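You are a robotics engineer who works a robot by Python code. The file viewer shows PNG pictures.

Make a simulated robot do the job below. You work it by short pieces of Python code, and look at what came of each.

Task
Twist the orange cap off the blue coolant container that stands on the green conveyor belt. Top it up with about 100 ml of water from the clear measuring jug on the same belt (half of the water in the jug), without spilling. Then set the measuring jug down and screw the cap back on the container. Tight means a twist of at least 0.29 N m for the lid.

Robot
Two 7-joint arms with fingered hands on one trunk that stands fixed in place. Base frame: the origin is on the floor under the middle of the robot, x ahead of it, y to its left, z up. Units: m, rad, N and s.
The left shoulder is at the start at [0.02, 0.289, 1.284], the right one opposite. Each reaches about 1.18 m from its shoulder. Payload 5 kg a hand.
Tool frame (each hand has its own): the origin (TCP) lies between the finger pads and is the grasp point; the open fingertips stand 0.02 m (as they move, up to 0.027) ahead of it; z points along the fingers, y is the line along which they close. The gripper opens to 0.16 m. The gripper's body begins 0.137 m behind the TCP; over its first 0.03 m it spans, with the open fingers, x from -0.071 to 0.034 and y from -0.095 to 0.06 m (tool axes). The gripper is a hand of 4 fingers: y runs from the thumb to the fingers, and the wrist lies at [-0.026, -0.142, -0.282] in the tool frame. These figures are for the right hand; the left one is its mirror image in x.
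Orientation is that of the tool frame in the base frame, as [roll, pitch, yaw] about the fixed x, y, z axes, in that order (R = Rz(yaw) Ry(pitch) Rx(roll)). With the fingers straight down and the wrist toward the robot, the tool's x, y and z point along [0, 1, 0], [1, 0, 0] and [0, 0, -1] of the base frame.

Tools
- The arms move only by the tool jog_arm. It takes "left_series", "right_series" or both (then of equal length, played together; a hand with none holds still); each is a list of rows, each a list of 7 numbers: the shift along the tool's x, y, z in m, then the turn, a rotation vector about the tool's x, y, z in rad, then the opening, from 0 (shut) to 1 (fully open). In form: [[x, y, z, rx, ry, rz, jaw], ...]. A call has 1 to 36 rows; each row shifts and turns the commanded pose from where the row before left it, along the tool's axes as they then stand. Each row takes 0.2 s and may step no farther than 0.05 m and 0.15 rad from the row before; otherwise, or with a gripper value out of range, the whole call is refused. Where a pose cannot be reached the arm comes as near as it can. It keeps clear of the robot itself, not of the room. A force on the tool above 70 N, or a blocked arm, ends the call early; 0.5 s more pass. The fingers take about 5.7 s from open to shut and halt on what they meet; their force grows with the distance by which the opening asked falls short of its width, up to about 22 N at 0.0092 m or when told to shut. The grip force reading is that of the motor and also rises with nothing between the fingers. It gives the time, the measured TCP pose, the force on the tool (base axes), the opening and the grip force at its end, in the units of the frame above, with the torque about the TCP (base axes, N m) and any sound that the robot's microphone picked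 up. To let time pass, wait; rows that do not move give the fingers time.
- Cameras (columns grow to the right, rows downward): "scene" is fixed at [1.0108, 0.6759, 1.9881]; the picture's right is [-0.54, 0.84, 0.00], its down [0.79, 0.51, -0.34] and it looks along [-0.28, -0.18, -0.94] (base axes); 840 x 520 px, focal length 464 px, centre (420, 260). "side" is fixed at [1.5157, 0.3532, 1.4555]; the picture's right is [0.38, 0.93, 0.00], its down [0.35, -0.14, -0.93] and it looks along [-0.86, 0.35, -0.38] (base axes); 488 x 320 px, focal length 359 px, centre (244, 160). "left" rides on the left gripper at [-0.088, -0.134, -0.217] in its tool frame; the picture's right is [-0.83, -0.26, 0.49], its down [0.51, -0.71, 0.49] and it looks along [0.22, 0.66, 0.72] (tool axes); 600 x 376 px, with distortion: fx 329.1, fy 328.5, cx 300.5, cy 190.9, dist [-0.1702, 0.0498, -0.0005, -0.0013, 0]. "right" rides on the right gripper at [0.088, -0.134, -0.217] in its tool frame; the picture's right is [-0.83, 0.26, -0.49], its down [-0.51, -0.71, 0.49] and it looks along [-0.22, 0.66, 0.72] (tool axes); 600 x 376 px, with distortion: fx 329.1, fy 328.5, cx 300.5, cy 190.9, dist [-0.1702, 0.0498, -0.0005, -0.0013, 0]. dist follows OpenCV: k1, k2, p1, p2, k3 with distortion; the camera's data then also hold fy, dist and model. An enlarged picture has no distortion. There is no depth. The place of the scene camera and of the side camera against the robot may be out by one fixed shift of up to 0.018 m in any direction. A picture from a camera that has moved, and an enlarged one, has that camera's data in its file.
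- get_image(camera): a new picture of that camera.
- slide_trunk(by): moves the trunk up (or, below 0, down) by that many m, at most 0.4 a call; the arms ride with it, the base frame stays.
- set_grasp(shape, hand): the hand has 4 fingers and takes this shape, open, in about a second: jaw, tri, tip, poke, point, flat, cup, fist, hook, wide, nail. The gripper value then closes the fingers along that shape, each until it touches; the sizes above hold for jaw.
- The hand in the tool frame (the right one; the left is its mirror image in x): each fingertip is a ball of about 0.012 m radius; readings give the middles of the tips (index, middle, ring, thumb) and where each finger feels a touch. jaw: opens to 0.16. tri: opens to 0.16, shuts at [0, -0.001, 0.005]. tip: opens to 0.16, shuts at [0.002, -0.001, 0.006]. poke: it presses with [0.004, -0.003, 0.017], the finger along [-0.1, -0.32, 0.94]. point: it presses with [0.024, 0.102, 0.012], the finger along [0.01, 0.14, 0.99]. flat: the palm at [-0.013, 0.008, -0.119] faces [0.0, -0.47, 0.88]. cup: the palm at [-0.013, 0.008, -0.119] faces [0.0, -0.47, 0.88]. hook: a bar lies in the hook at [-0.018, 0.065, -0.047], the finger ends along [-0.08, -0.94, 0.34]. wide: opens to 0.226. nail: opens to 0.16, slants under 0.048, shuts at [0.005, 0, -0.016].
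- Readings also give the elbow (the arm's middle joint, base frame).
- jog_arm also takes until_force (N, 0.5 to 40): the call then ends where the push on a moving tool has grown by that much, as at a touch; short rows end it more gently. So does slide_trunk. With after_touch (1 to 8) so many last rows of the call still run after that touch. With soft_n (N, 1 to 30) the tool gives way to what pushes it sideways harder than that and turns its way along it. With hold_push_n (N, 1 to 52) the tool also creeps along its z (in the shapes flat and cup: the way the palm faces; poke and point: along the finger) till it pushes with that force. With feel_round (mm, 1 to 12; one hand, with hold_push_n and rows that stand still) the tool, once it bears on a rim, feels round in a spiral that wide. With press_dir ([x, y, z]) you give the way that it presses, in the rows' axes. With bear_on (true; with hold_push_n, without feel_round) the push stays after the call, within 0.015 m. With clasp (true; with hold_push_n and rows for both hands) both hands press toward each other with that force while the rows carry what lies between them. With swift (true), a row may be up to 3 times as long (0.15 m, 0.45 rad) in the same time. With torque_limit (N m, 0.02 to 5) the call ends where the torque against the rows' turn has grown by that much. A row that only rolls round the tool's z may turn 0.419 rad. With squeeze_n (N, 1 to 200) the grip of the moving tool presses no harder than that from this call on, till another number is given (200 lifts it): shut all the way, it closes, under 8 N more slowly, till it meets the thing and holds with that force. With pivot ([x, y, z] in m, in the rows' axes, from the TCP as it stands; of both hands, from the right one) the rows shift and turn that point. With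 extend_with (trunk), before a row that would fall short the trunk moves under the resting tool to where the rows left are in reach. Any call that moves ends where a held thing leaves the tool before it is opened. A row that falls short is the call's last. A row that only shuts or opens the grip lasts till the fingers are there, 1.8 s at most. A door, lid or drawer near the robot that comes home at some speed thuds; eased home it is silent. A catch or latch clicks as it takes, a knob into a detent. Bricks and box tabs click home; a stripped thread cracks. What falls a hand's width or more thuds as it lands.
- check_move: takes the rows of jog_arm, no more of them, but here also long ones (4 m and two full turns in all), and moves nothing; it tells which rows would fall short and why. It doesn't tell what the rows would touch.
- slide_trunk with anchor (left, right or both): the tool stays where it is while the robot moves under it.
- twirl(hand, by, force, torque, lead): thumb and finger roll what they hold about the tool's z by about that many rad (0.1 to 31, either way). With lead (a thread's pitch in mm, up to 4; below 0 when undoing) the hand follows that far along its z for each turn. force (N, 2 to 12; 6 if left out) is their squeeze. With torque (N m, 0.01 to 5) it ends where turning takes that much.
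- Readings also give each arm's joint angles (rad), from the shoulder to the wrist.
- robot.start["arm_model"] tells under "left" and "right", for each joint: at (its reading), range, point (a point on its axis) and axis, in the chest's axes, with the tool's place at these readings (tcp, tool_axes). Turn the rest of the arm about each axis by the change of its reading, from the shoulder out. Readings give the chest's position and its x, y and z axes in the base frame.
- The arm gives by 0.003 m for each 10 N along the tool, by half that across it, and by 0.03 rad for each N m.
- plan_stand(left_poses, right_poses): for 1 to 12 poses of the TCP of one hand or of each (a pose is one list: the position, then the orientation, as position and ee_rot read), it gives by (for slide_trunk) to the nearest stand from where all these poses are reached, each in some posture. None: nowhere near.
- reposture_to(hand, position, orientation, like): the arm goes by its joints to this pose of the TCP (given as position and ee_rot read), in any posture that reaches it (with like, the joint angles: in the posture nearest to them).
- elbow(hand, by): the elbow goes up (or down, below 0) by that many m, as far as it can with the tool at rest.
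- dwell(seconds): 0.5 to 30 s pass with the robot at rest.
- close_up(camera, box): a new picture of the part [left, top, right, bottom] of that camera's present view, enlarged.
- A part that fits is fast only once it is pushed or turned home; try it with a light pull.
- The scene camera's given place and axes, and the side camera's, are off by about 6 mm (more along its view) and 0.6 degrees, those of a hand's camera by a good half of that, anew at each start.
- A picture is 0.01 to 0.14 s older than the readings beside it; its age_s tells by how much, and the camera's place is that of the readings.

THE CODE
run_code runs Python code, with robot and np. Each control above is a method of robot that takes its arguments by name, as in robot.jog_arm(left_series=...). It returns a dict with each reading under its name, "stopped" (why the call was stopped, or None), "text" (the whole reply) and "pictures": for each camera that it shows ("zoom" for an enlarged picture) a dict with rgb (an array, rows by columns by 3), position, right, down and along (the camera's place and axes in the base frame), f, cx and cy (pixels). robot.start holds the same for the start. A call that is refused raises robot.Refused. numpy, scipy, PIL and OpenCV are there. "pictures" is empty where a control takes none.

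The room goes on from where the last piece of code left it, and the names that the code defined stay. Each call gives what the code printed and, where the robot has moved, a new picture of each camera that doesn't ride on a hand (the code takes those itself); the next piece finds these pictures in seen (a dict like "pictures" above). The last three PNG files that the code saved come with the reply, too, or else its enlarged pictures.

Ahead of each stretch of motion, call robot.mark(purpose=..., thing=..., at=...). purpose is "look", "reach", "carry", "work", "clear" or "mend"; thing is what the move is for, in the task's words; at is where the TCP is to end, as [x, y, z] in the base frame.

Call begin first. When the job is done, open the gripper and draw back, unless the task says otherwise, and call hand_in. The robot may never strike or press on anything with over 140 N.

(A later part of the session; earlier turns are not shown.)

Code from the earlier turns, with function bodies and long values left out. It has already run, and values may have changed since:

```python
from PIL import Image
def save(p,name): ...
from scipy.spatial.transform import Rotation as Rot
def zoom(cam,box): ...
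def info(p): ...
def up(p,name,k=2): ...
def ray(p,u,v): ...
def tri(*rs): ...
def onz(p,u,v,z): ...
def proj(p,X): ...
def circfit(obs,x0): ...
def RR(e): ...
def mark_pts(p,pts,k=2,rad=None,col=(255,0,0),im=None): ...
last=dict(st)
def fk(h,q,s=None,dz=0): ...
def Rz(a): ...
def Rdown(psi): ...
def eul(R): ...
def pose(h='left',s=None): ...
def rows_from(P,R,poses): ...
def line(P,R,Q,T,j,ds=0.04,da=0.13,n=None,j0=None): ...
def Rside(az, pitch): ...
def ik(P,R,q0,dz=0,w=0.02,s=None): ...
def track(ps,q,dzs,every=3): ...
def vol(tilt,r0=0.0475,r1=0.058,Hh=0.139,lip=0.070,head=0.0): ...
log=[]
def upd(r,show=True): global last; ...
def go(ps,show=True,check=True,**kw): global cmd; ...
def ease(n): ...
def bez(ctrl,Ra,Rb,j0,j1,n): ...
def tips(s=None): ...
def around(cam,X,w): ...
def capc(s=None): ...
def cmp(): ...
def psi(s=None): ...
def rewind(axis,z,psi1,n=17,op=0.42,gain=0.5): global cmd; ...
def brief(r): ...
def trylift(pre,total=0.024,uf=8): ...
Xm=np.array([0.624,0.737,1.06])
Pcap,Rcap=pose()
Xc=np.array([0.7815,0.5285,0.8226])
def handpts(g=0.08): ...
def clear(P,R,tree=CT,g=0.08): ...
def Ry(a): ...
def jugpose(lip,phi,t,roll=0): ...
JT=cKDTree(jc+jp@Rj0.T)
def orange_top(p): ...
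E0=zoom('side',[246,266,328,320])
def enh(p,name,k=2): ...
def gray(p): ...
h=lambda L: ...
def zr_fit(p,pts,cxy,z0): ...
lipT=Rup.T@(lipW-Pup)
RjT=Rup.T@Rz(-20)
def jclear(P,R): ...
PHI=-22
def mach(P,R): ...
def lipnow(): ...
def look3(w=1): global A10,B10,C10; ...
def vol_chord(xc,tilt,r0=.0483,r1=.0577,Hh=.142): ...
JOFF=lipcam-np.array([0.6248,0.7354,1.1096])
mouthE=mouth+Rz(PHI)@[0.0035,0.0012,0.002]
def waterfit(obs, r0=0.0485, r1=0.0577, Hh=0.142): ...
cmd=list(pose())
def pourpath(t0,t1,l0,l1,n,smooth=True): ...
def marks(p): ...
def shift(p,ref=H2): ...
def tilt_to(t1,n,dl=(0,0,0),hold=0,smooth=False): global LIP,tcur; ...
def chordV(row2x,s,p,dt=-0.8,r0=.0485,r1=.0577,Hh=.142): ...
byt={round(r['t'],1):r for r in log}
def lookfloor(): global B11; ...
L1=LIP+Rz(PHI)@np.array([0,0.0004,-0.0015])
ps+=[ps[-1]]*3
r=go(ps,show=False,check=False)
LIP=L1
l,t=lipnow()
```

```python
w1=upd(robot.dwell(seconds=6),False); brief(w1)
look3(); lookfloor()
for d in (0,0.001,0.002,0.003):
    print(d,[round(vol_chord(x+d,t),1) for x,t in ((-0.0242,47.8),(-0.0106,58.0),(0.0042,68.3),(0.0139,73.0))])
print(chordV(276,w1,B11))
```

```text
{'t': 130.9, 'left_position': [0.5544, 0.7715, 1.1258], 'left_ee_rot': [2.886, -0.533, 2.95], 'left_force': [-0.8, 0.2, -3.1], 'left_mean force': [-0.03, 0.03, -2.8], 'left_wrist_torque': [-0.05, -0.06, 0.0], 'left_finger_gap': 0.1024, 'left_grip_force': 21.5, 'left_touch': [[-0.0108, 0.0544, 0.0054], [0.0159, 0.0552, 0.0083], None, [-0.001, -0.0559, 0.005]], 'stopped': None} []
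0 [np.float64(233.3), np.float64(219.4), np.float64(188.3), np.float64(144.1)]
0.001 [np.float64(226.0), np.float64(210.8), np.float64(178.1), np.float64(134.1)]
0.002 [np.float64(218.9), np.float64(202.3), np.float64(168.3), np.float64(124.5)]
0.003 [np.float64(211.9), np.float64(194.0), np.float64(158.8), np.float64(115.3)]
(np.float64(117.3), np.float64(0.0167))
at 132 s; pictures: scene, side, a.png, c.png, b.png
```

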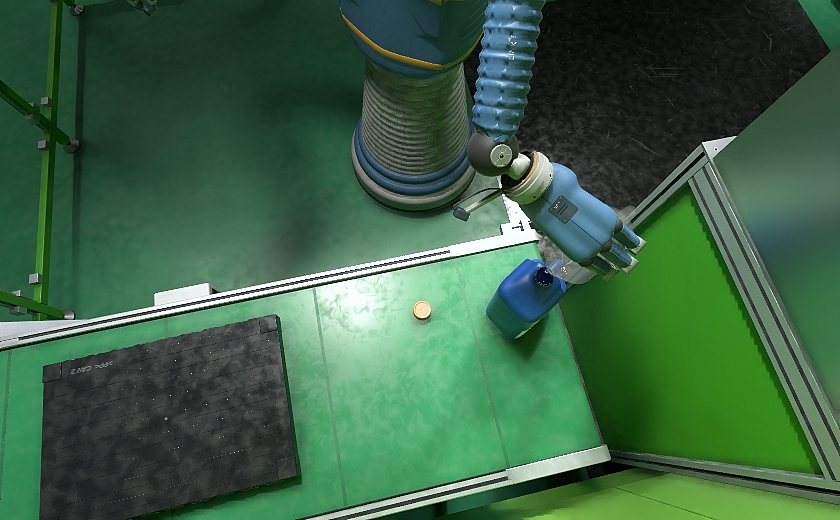

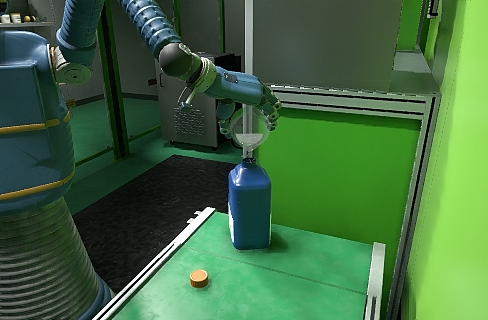

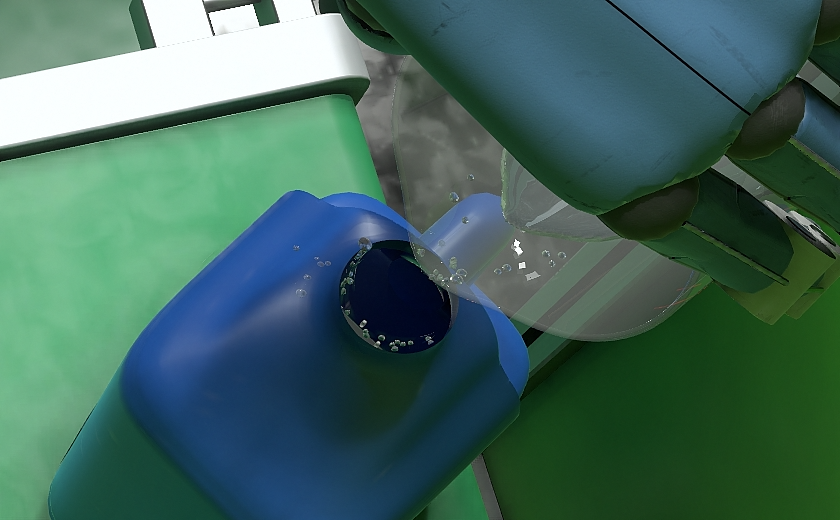

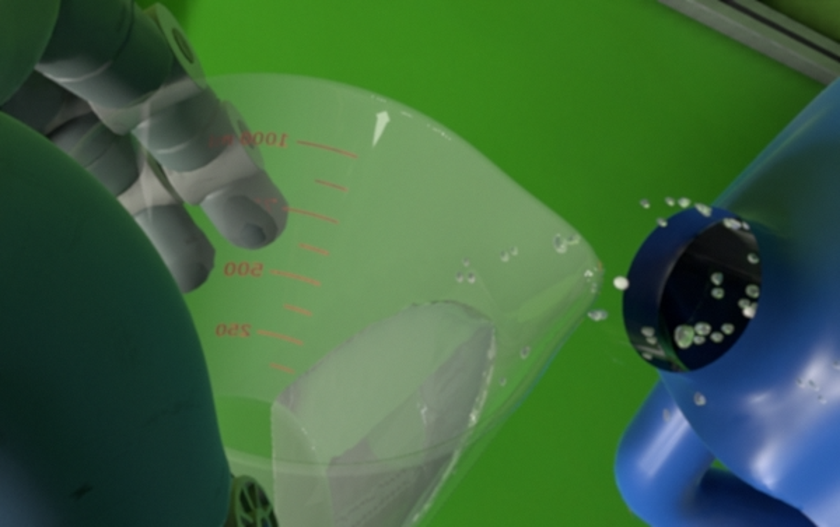

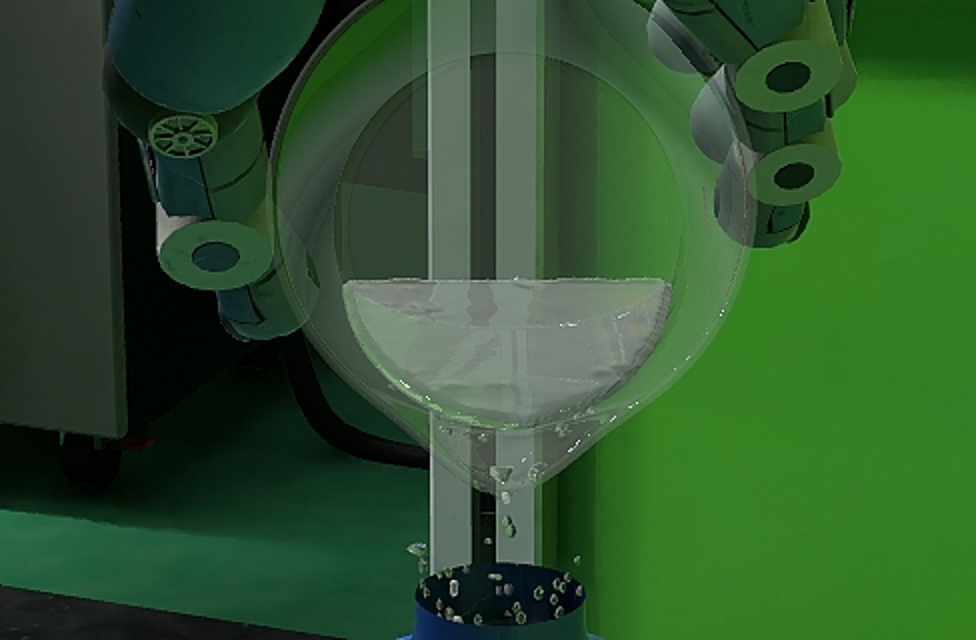

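```python
print(shift(C10))
L1=LIP+Rz(PHI)@np.array([0.0005,-0.001,0])
ps=pourpath(73.8,75.5,LIP,L1,6,False)
robot.mark(purpose='work',thing='measuring jug',at=ps[-1][0].tolist())
r=go(ps,show=False,check=False); tcur=75.5; LIP=L1
Cflow=zoom('left',[230,130,470,300])
upd(robot.dwell(seconds=2),False)
w2=upd(robot.dwell(seconds=6),False); brief(w2)
look3(); lookfloor(); up(Cflow,'a.png',1.4); l,t=lipnow(); print('lip rel',Rz(PHI).T@(l-mouthE),'tilt',t,shift(C10))
```

```text
[(-3, -2, 0.85), (5, -2, 0.89)]
{'t': 142.4, 'left_position': [0.5554, 0.7695, 1.1305], 'left_ee_rot': [2.877, -0.568, 2.958], 'left_force': [-0.3, -0.3, -2.6], 'left_mean force': [0.02, 0.02, -2.56], 'left_wrist_torque': [-0.04, -0.04, 0.01], 'left_finger_gap': 0.1026, 'left_grip_force': 21.7, 'left_touch': [[-0.0112, 0.054, 0.005], [0.0159, 0.0535, 0.0086], None, [-0.0024, -0.0547, 0.0059]], 'stopped': None} []
lip rel [-0.0054  0.0007  0.0228] tilt 75.78388921028433 [(-2, -2, 0.87), (6, -2, 0.91)]
at 144 s; pictures: scene, side, c.png, b.png, a.png
```

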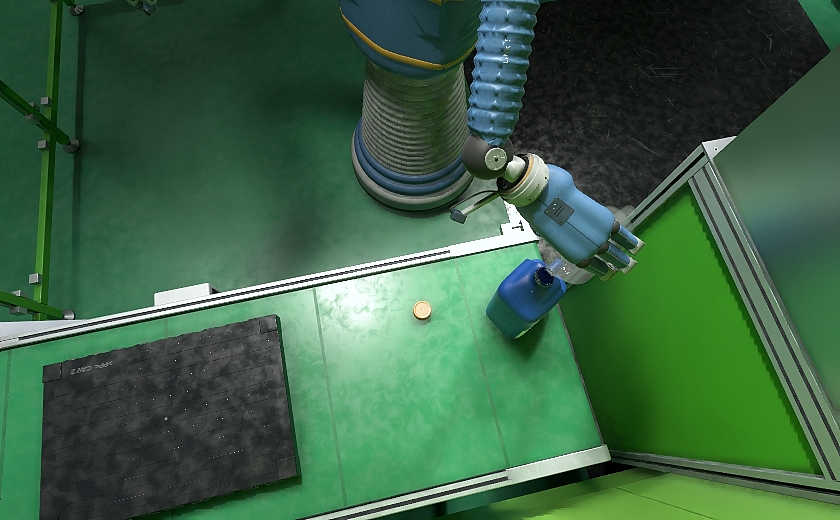

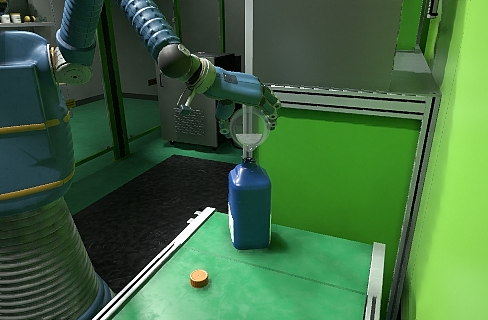

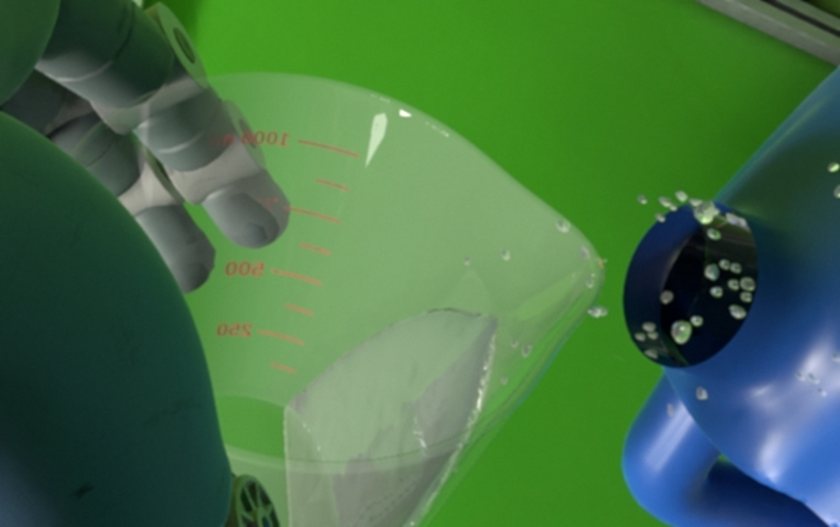

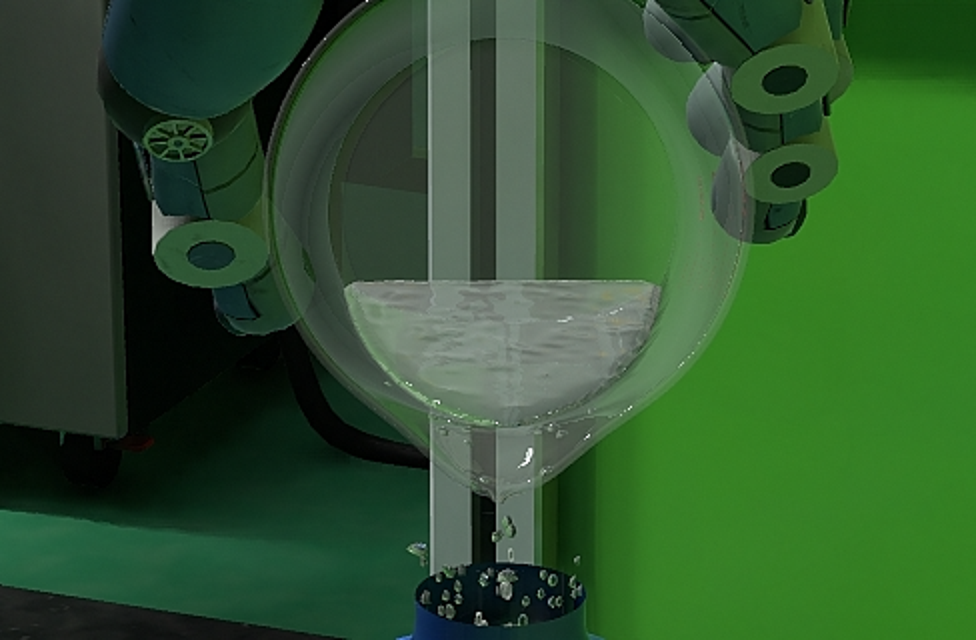

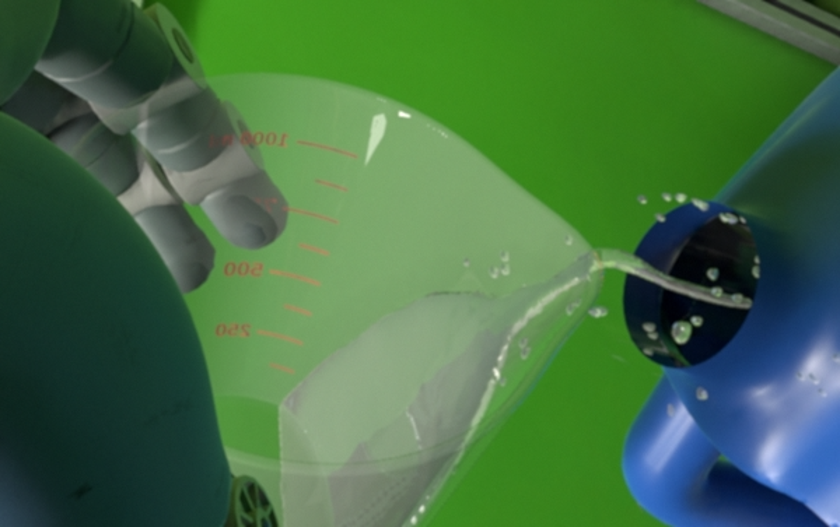

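```python
from scipy.ndimage import gaussian_filter1d
def smoothpath(ps,n,sig=6,w=0.25):
    Ps=np.array([p[0] for p in ps]); Ra=ps[0][1]; rv=np.array([Rot.from_matrix(Ra.T@p[1]).as_rotvec() for p in ps]); J=np.array([p[2] for p in ps],float)
    Z=np.c_[Ps,rv*w]; s=np.r_[0,np.cumsum(np.linalg.norm(np.diff(Z,axis=0),axis=1)+1e-9)]
    u=np.linspace(0,s[-1],300); Zi=np.stack([np.interp(u,s,Z[:,i]) for i in range(6)],1)
    pad=np.vstack([2*Zi[0]-Zi[60:0:-1],Zi,2*Zi[-1]-Zi[-2:-62:-1]]); Zi=gaussian_filter1d(pad,sig,axis=0)[60:-60]
    out=[]
    for e in ease(n):
        z=np.array([np.interp(e*s[-1],u,Zi[:,i]) for i in range(6)]); out.append((z[:3],Ra@Rot.from_rotvec(z[3:]/w).as_matrix(),float(np.interp(e*s[-1],s,J))))
    return out
w=[(cmd[0],cmd[1],0)]+[(*jugpose(LIP+[0,0,dh],PHI,t),0) for t,dh in ((70,0.003),(64,0.011),(58,0.022),(52,0.034),(48,0.044))]
Rset=Rz(-20)@Ry(1.5)@RjT.T; Pset=np.array([0.9325,0.704,1.108])
w+=bez([w[-1][0],w[-1][0]+[-0.01,0,0.085],[0.68,0.745,1.265],Pset+[-0.06,0.005,0.11],Pset],w[-1][1],Rset,0,0,40)
ps=smoothpath(w,36)
print([float(round(jclear(a,b),3)) for a,b,_ in ps],jclear(*cmd))
robot.mark(purpose='carry',thing='measuring jug',at=[0.9325,0.704,0.883])
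go(ps)
H3=zoom('left',[230,130,470,300]); print(shift(H3)); up(H3,'c.png',1.4)
B12=zoom('side',[255,185,337,239]); up(B12,'b.png'); save(zoom('scene',[460,250,610,345]),'a.png')
```

```text
[0.024, 0.024, 0.025, 0.027, 0.029, 0.034, 0.034, 0.033, 0.033, 0.035, 0.042, 0.049, 0.058, 0.066, 0.062, 0.065, 0.071, 0.077, 0.087, 0.098, 0.103, 0.107, 0.113, 0.122, 0.129, 0.13, 0.132, 0.135, 0.134, 0.131, 0.129, 0.128, 0.128, 0.128, 0.128, 0.128] 0.023390000640087828
t: 152.0
left_position: [0.9319, 0.7053, 1.1067]
left_ee_rot: [3.129, 0.703, 3.007]
left_force: [1.0, 0.4, -2.3]
left_wrist_torque: [0.0, 0.0, 0.01]
left_finger_gap: 0.1028
left_grip_force: 22.3
left_shape: jaw
left_fingertips: [[-0.0116, 0.0636, 0.0066], [0.0193, 0.0644, 0.0073], [0.0479, 0.0587, 0.0001], [-0.0011, -0.0649, 0.0051]]
left_touch: [[-0.0099, 0.055, 0.0053], [0.0154, 0.0552, 0.0076], -, [-0.0021, -0.0537, 0.0061]]
left_joint angles: [2.222, 0.307, -0.283, 1.215, -1.246, -0.243, 2.424]
left_elbow: [0.3778, 0.4334, 1.5143]
left joints allow a turn about the tool's z of: [0.0, -0.873]
trunk travel left (down, up): [-0.286, 0.404]
chest position: [0.0097, 0.0014, 1.2841] | stopped: None
[(-1, -1, 0.92), (4, -1, 0.95)]
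at 152 s; pictures: scene, side, c.png, b.png, a.png
```

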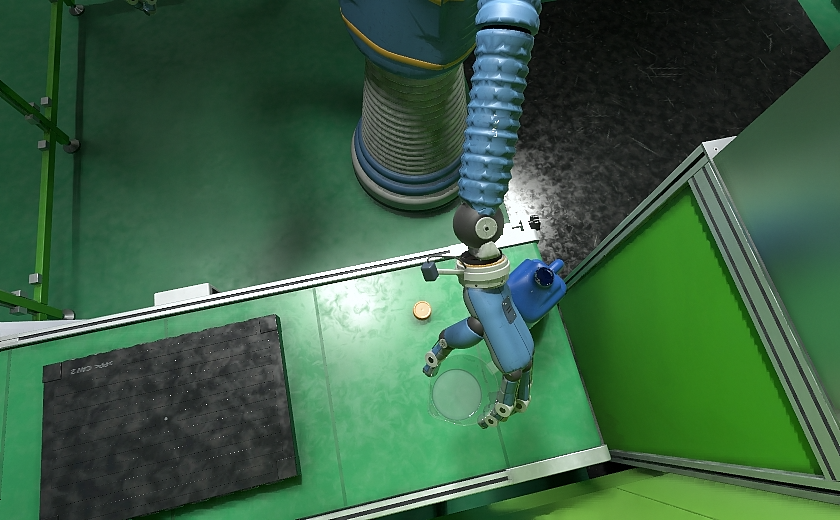

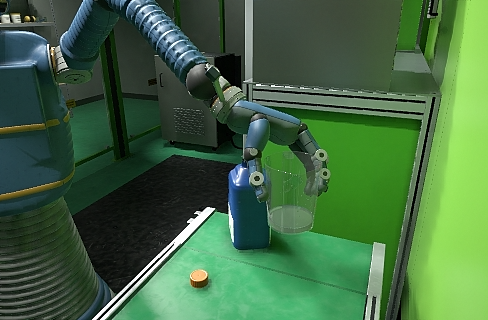

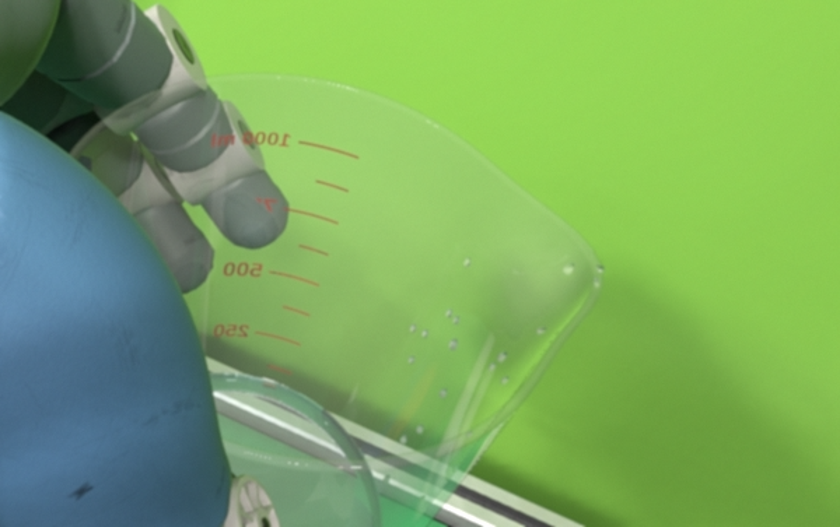

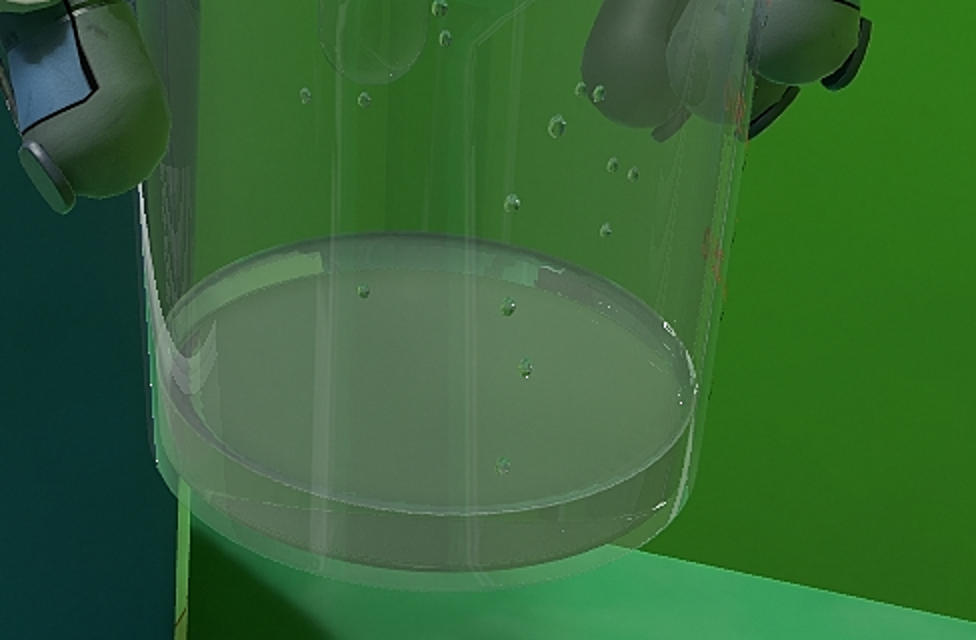

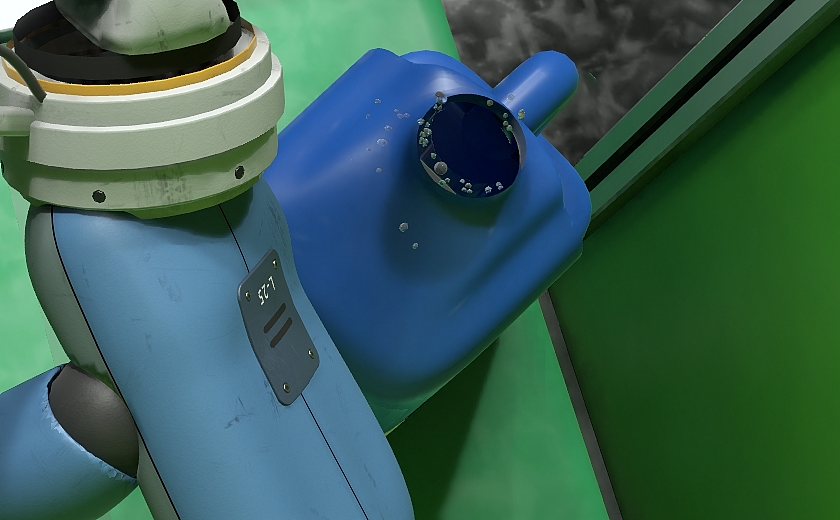

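```python
robot.mark(purpose='carry',thing='measuring jug',at=[0.9325,0.704,0.883])
r=upd(robot.slide_trunk(by=-0.2),False); brief(r)
cmd=list(pose())
p1=np.array([0.9325,0.704,0.891])
r=go(line(cmd[0],cmd[1],p1,Rset,0,n=3)+line(p1,Rset,p1-[0,0,0.018],Rset,0,ds=0.0015),until_force=4,show=False); brief(r)
up(around('side',np.array([0.915,0.704,0.88]),150),'b.png')
```

```text
{'t': 155.0, 'left_position': [0.9313, 0.7053, 0.9081], 'left_ee_rot': [3.126, 0.703, 3.007], 'left_force': [0.0, -0.1, -1.9], 'left_mean force': None, 'left_wrist_torque': [0.02, 0.03, -0.01], 'left_finger_gap': 0.1028, 'left_grip_force': 22.1, 'left_touch': [[-0.0096, 0.055, 0.0049], [0.0157, 0.0545, 0.0084], None, [-0.0019, -0.0542, 0.0047]], 'stopped': None} []
{'t': 157.9, 'left_position': [0.9323, 0.7044, 0.8831], 'left_ee_rot': [3.137, 0.705, 3.016], 'left_force': [1.1, 0.0, -1.2], 'left_mean force': None, 'left_wrist_torque': [-0.02, 0.02, -0.02], 'left_finger_gap': 0.1029, 'left_grip_force': 22.2, 'left_touch': [[-0.0116, 0.0557, 0.005], [0.0165, 0.055, 0.008], None, [-0.0013, -0.0531, 0.0054]], 'stopped': "stopped in row 11 (left hand): the force on the tool changed by as much as was asked; the commanded pose now lies on the row's line, as far along as the tool got"} []
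at 158 s; pictures: scene, side, b.png
```

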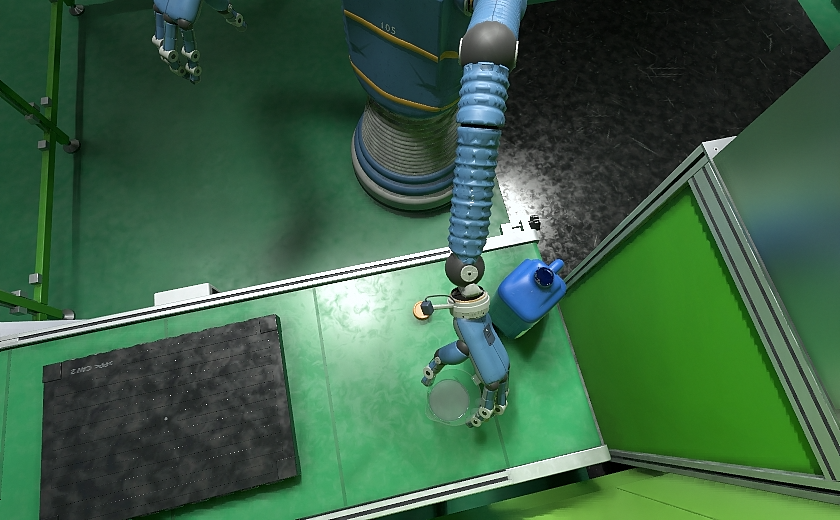

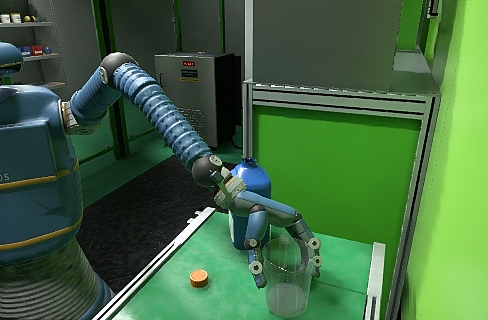

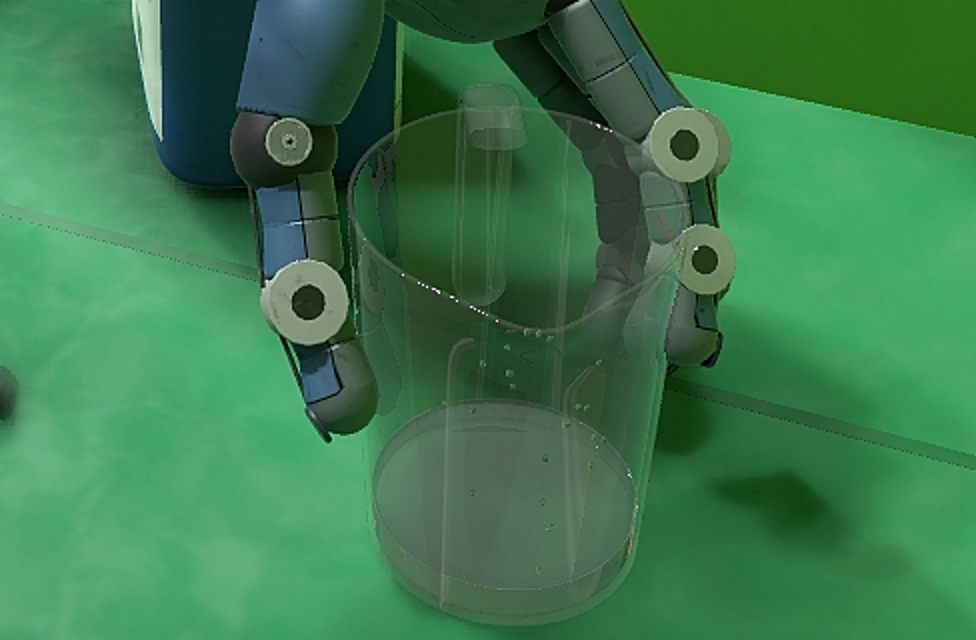

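```python
cmd=list(pose()); P,R=cmd
pre=np.array([0.901,0.708,1.02])
robot.mark(purpose='clear',thing='measuring jug',at=pre.tolist())
r=go([(P,R,0.92)]+bez([P,P+[-0.005,0,0.05],pre],R,R,0.95,1,9),show=False); brief(r)
q=np.array(last['left_joint angles']); print(q)
Pov=np.array([0.783,0.529,0.99])
qov,e1,e2=ik(Pov,Rdown(25),np.array([2.25,-0.2,-0.9,1.45,-1.9,0.8,2.5])); print(qov,e1,e2)
for s in np.linspace(0,1,11):
    p,r_,_=fk('left',q+(qov-q)*s); p=p+[0.007,0.002,-0.007]; print(p.round(3),round(clear(p,r_),3),round(clear(p,r_,JT),3))
Ac2=around('scene',Xc,140);Bc2=around('side',Xc,82); print(orange_top(Ac2),orange_top(Bc2))
E1=zoom('side',[246,266,328,320]); Image.fromarray(np.hstack([E0['rgb'],E1['rgb']])).resize((1464,480),Image.BICUBIC).save('b.png')
```

```text
{'t': 161.4, 'left_position': [0.9012, 0.7083, 1.0193], 'left_ee_rot': [3.137, 0.705, 3.016], 'left_force': [0.1, -0.4, 0.3], 'left_mean force': None, 'left_wrist_torque': [0.04, 0.0, 0.01], 'left_finger_gap': 0.1516, 'left_grip_force': 0.1, 'left_touch': None, 'stopped': None} []
[ 2.445  0.382 -0.197  1.278 -1.171 -0.393  2.18 ]
[ 2.297  -0.2541 -0.9074  1.4759 -1.9558  0.7389  2.499 ] 3.333875850524812e-05 0.00013208104435212512
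[0.9   0.706 1.019] 0.076 0.049
[0.911 0.695 1.026] 0.089 0.051
[0.92  0.678 1.029] 0.102 0.055
[0.923 0.658 1.029] 0.112 0.061
[0.922 0.636 1.025] 0.121 0.066
[0.915 0.614 1.018] 0.129 0.071
[0.901 0.593 1.009] 0.135 0.064
[0.882 0.573 1.   ] 0.141 0.047
[0.856 0.557 0.991] 0.144 0.034
[0.825 0.543 0.985] 0.146 0.034
[0.79  0.531 0.983] 0.146 0.053
(np.int64(379), np.int64(836), np.int64(0), np.int64(298), np.float64(446.6114162885121), np.float64(234.67196083114402)) (np.int64(191), np.int64(296), np.int64(123), np.int64(229), np.float64(238.82200442617767), np.float64(162.55848877647801))
at 162 s; pictures: scene, side, b.png
```

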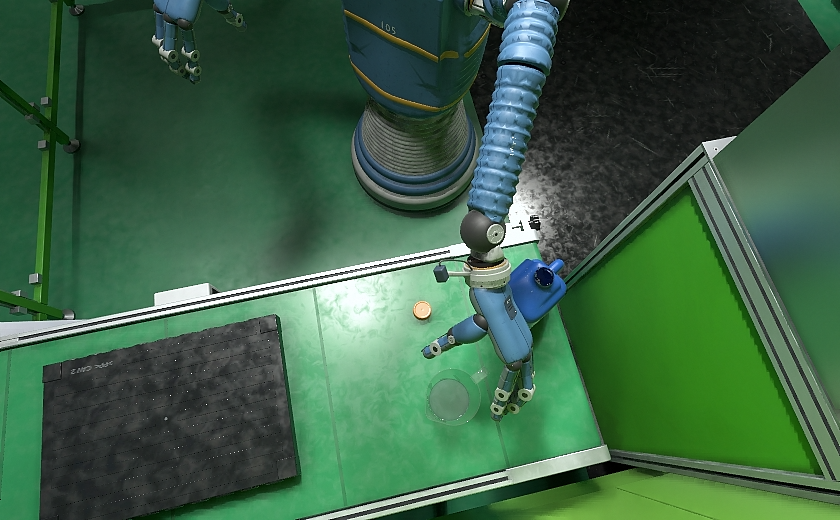

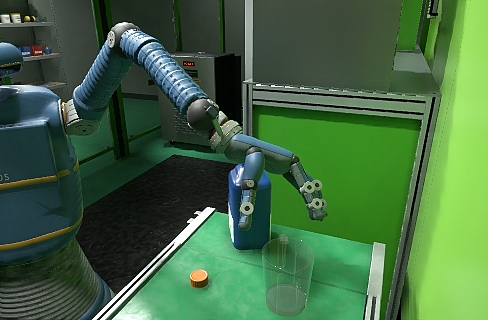

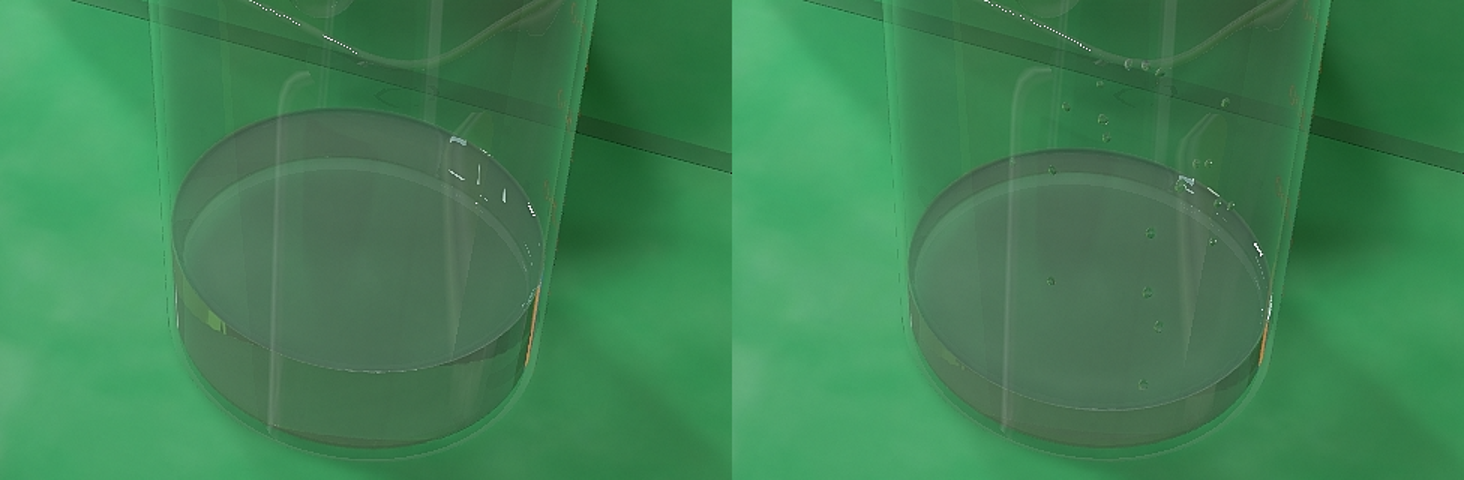

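```python
Pov=np.array([0.781,0.528,1.0])
robot.mark(purpose='reach',thing='orange cap',at=[0.78,0.528,0.8225])
r=upd(robot.reposture_to(hand='left',position=Pov.tolist(),orientation=eul(Rdown(25)),like=qov.tolist()),False); brief(r); print(r['left_joint angles'])
upd(robot.set_grasp(shape='tri',hand='left'),False)
cmd=list(pose())
Pc2=np.array([Pcap[0],Pcap[1],0.8265])
r=go(bez([cmd[0],Pc2],cmd[1],Rdown(25),0.42,0.42,16),show=False); brief(r)
print(last['left_fingertips'])
up(around('left',pose()[0],220),'c.png',1.5); up(around('side',Pcap,100),'b.png')
```

```text
{'t': 165.8, 'left_position': [0.7817, 0.5281, 0.9994], 'left_ee_rot': [-3.14, 0.001, 2.01], 'left_force': [-0.1, -0.2, 0.4], 'left_mean force': None, 'left_wrist_torque': [-0.02, 0.03, 0.0], 'left_finger_gap': 0.1508, 'left_grip_force': 0.0, 'left_touch': None, 'stopped': None} []
[2.354, -0.246, -0.866, 1.501, -2.016, 0.716, 2.52]
{'t': 170.6, 'left_position': [0.7791, 0.5281, 0.8259], 'left_ee_rot': [3.141, 0.0, 2.002], 'left_force': [0.8, -0.2, -0.2], 'left_mean force': None, 'left_wrist_torque': [0.0, -0.02, -0.01], 'left_finger_gap': 0.0671, 'left_grip_force': 0.1, 'left_touch': None, 'stopped': None} []
[[-0.0153, 0.046, 0.0063], [0.0154, 0.0463, 0.0064], [0.0454, -0.0115, -0.0871], [0.0003, -0.047, 0.0047]]
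at 171 s; pictures: scene, side, c.png, b.png
```

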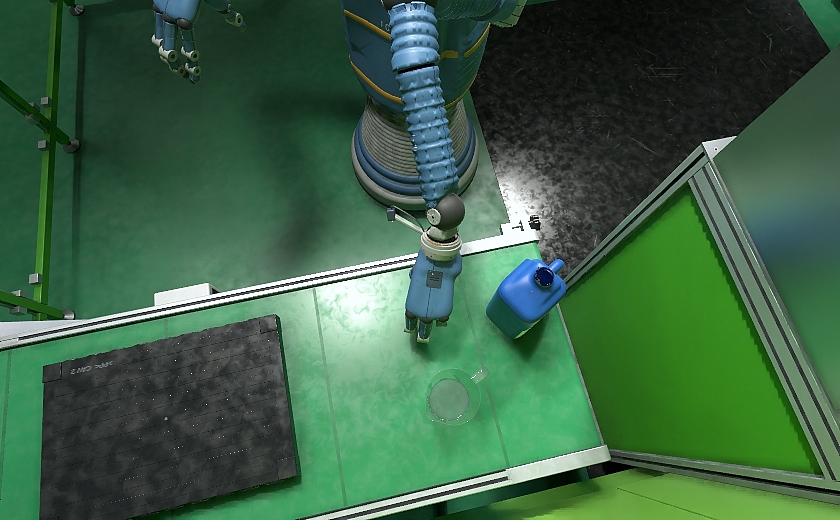

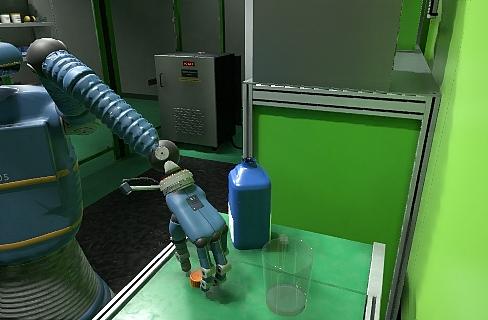

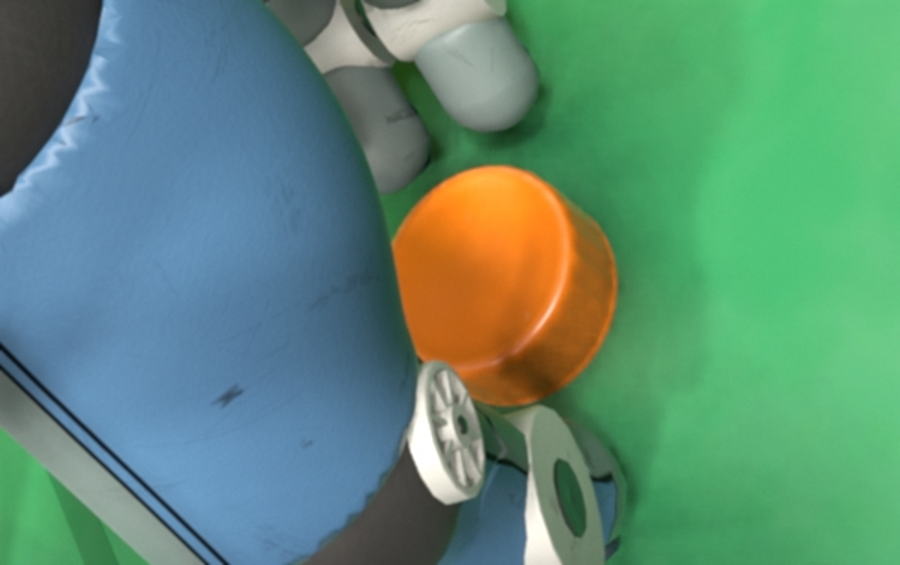

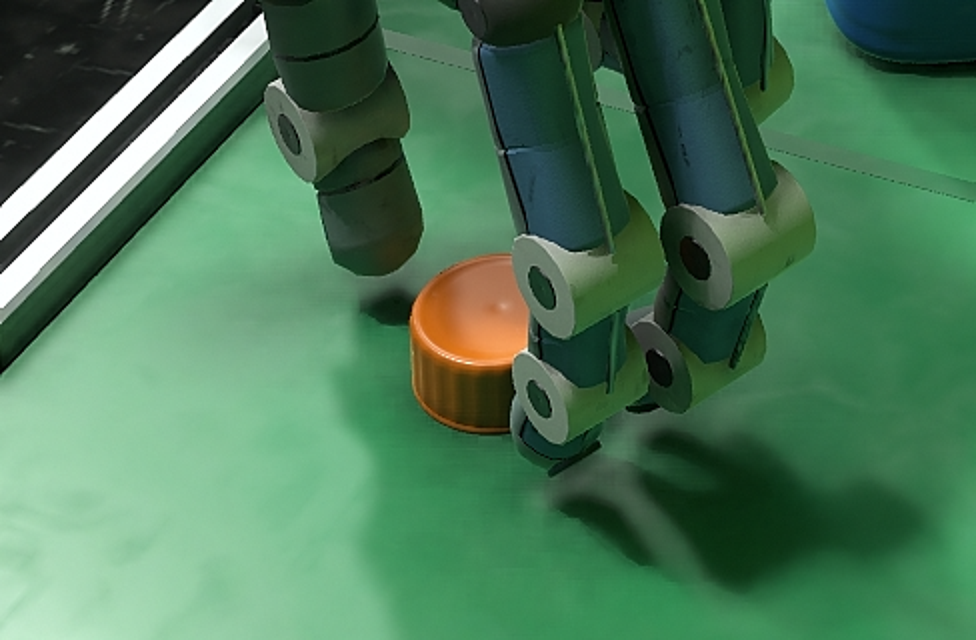

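```python
Q=cmd[0]+[0.0008,0,-0.0043]
r=go([(Q,cmd[1],0.38),(Q,cmd[1],0.38),(Q,cmd[1],0),(Q,cmd[1],0),(Q,cmd[1],0)],show=False); brief(r)
cc=capc(); print(cc)
assert abs(cc[2]-0.0238)<0.002
Ca=around('left',pose()[0],220)
robot.mark(purpose='carry',thing='orange cap',at=[0.631,0.735,1.075])
r=go(bez([Q,Q+[0,0,0.07]],cmd[1],cmd[1],0,0,5),show=False)
r=upd(robot.slide_trunk(by=0.2),False); brief(r)
Cb=around('left',pose()[0],220)
Image.fromarray(np.hstack([Ca['rgb'],Cb['rgb']])).save('c.png')
A4b=around('scene',Xm,140);B4b=around('side',Xm,82); save(A4b,'a.png'); up(B4b,'b.png')
```

```text
{'t': 173.5, 'left_position': [0.7812, 0.527, 0.8238], 'left_ee_rot': [3.139, 0.0, 2.002], 'left_force': [0.1, 0.1, -1.4], 'left_mean force': [0.14, -0.01, -0.21], 'left_wrist_torque': [-0.03, -0.01, -0.02], 'left_finger_gap': 0.0385, 'left_grip_force': 21.9, 'left_touch': [[-0.0108, 0.0218, 0.0043], [0.0119, 0.0233, 0.0048], None, [-0.0003, -0.0222, 0.0025]], 'stopped': None} []
[0.0019 0.0016 0.0239]
{'t': 178.1, 'left_position': [0.779, 0.5275, 1.0907], 'left_ee_rot': [3.139, 0.0, 2.002], 'left_force': [-0.3, 0.3, -0.4], 'left_mean force': None, 'left_wrist_torque': [0.0, -0.03, 0.0], 'left_finger_gap': 0.0374, 'left_grip_force': 22.2, 'left_touch': [[-0.0112, 0.0214, 0.0055], [0.0113, 0.0229, 0.0049], None, [0.0, -0.0219, 0.0036]], 'stopped': None} []
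at 178 s; pictures: scene, side, c.png, a.png, b.png
```

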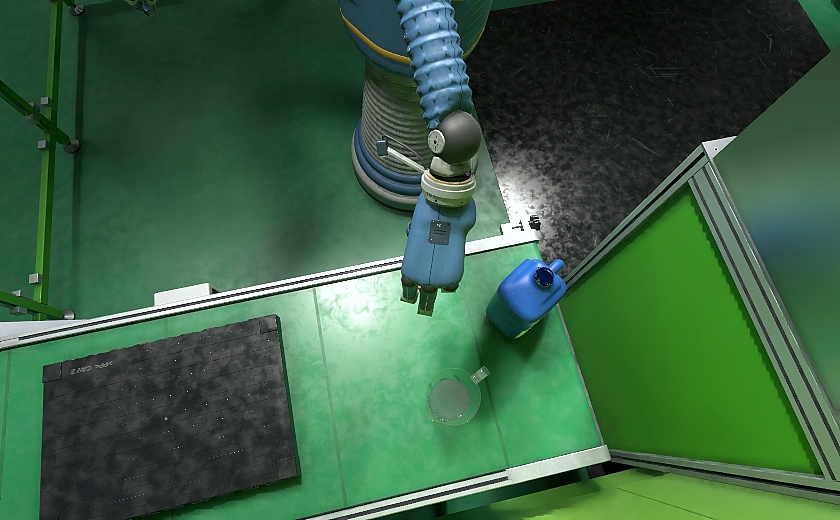

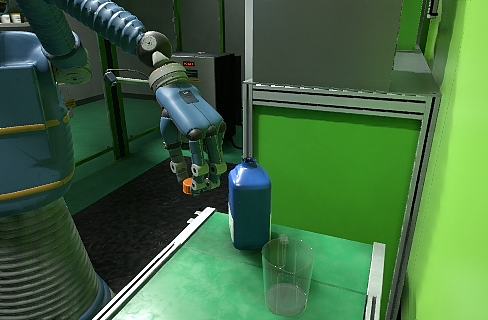

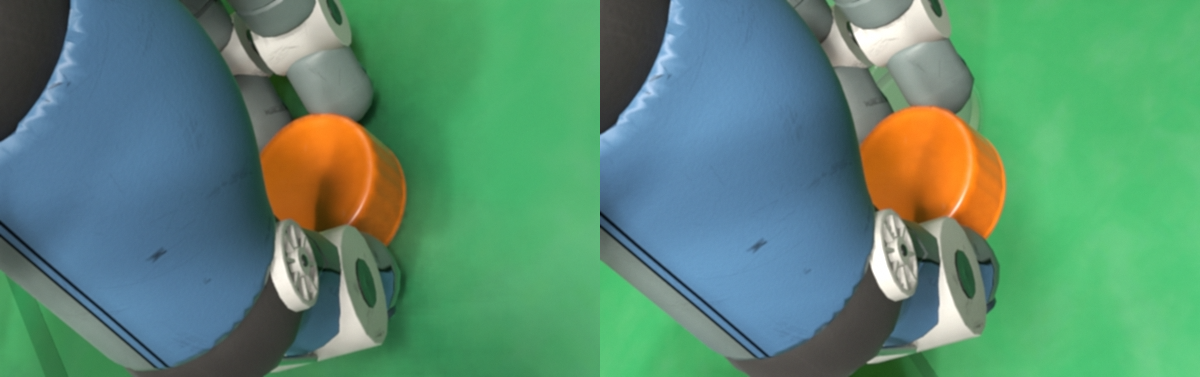

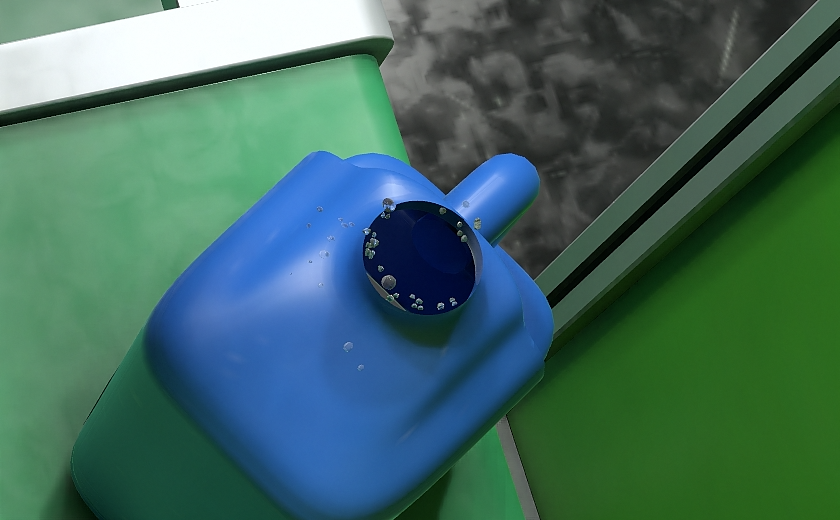

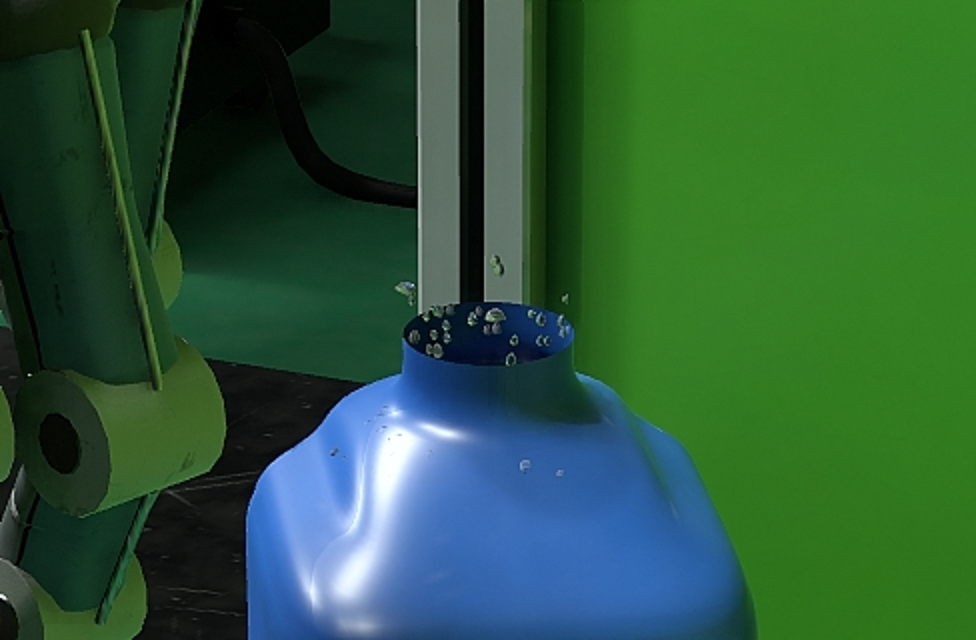

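```python
cmd=list(pose()); P,R=cmd
cc=capc(); print(cc); OFFc=np.array([0.0013,0.0016,0])
axis=np.array([0.632,0.7365])
T=Rdown(63); Ph=np.array([*axis,1.103])-T@OFFc
ps=bez([P,P+[-0.02,0.03,0.04],Ph+[0.005,-0.005,0.04],Ph],R,T,0,0,14)
print([float(round(clear(a,b,g=0.02),3)) for a,b,_ in ps])
go(ps)
A13=around('scene',Xm,140);B13=around('side',Xm,82); save(A13,'a.png'); up(B13,'b.png'); C13=around('left',pose()[0],220); up(C13,'c.png',1.5)
```

```text
[0.0014 0.0016 0.0235]
[0.132, 0.13, 0.124, 0.116, 0.106, 0.092, 0.066, 0.051, 0.047, 0.043, 0.038, 0.033, 0.029, 0.027]
t: 182.1
left_position: [0.6342, 0.7367, 1.1034]
left_ee_rot: [3.138, -0.005, 2.671]
left_force: [0.0, -0.7, -0.7]
left_wrist_torque: [0.01, 0.01, 0.05]
left_finger_gap: 0.0374
left_grip_force: 22.2
left_shape: tri
left_fingertips: [[-0.0151, 0.0303, 0.0059], [0.0152, 0.0321, 0.0055], [0.045, -0.0057, -0.1034], [0.0006, -0.0322, 0.0041]]
left_touch: [[-0.0111, 0.021, 0.0049], [0.012, 0.0225, 0.0052], -, [0.0001, -0.0223, 0.0036]]
left_joint angles: [2.175, -0.152, -1.098, 1.693, -1.957, 0.562, 2.822]
left_elbow: [0.3996, 0.2492, 1.5235]
left joints allow a turn about the tool's z of: [2.443, 0.0]
trunk travel left (down, up): [-0.285, 0.405]
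chest position: [0.0087, 0.0011, 1.2814] | stopped: None
at 182 s; pictures: scene, side, a.png, b.png, c.png
```

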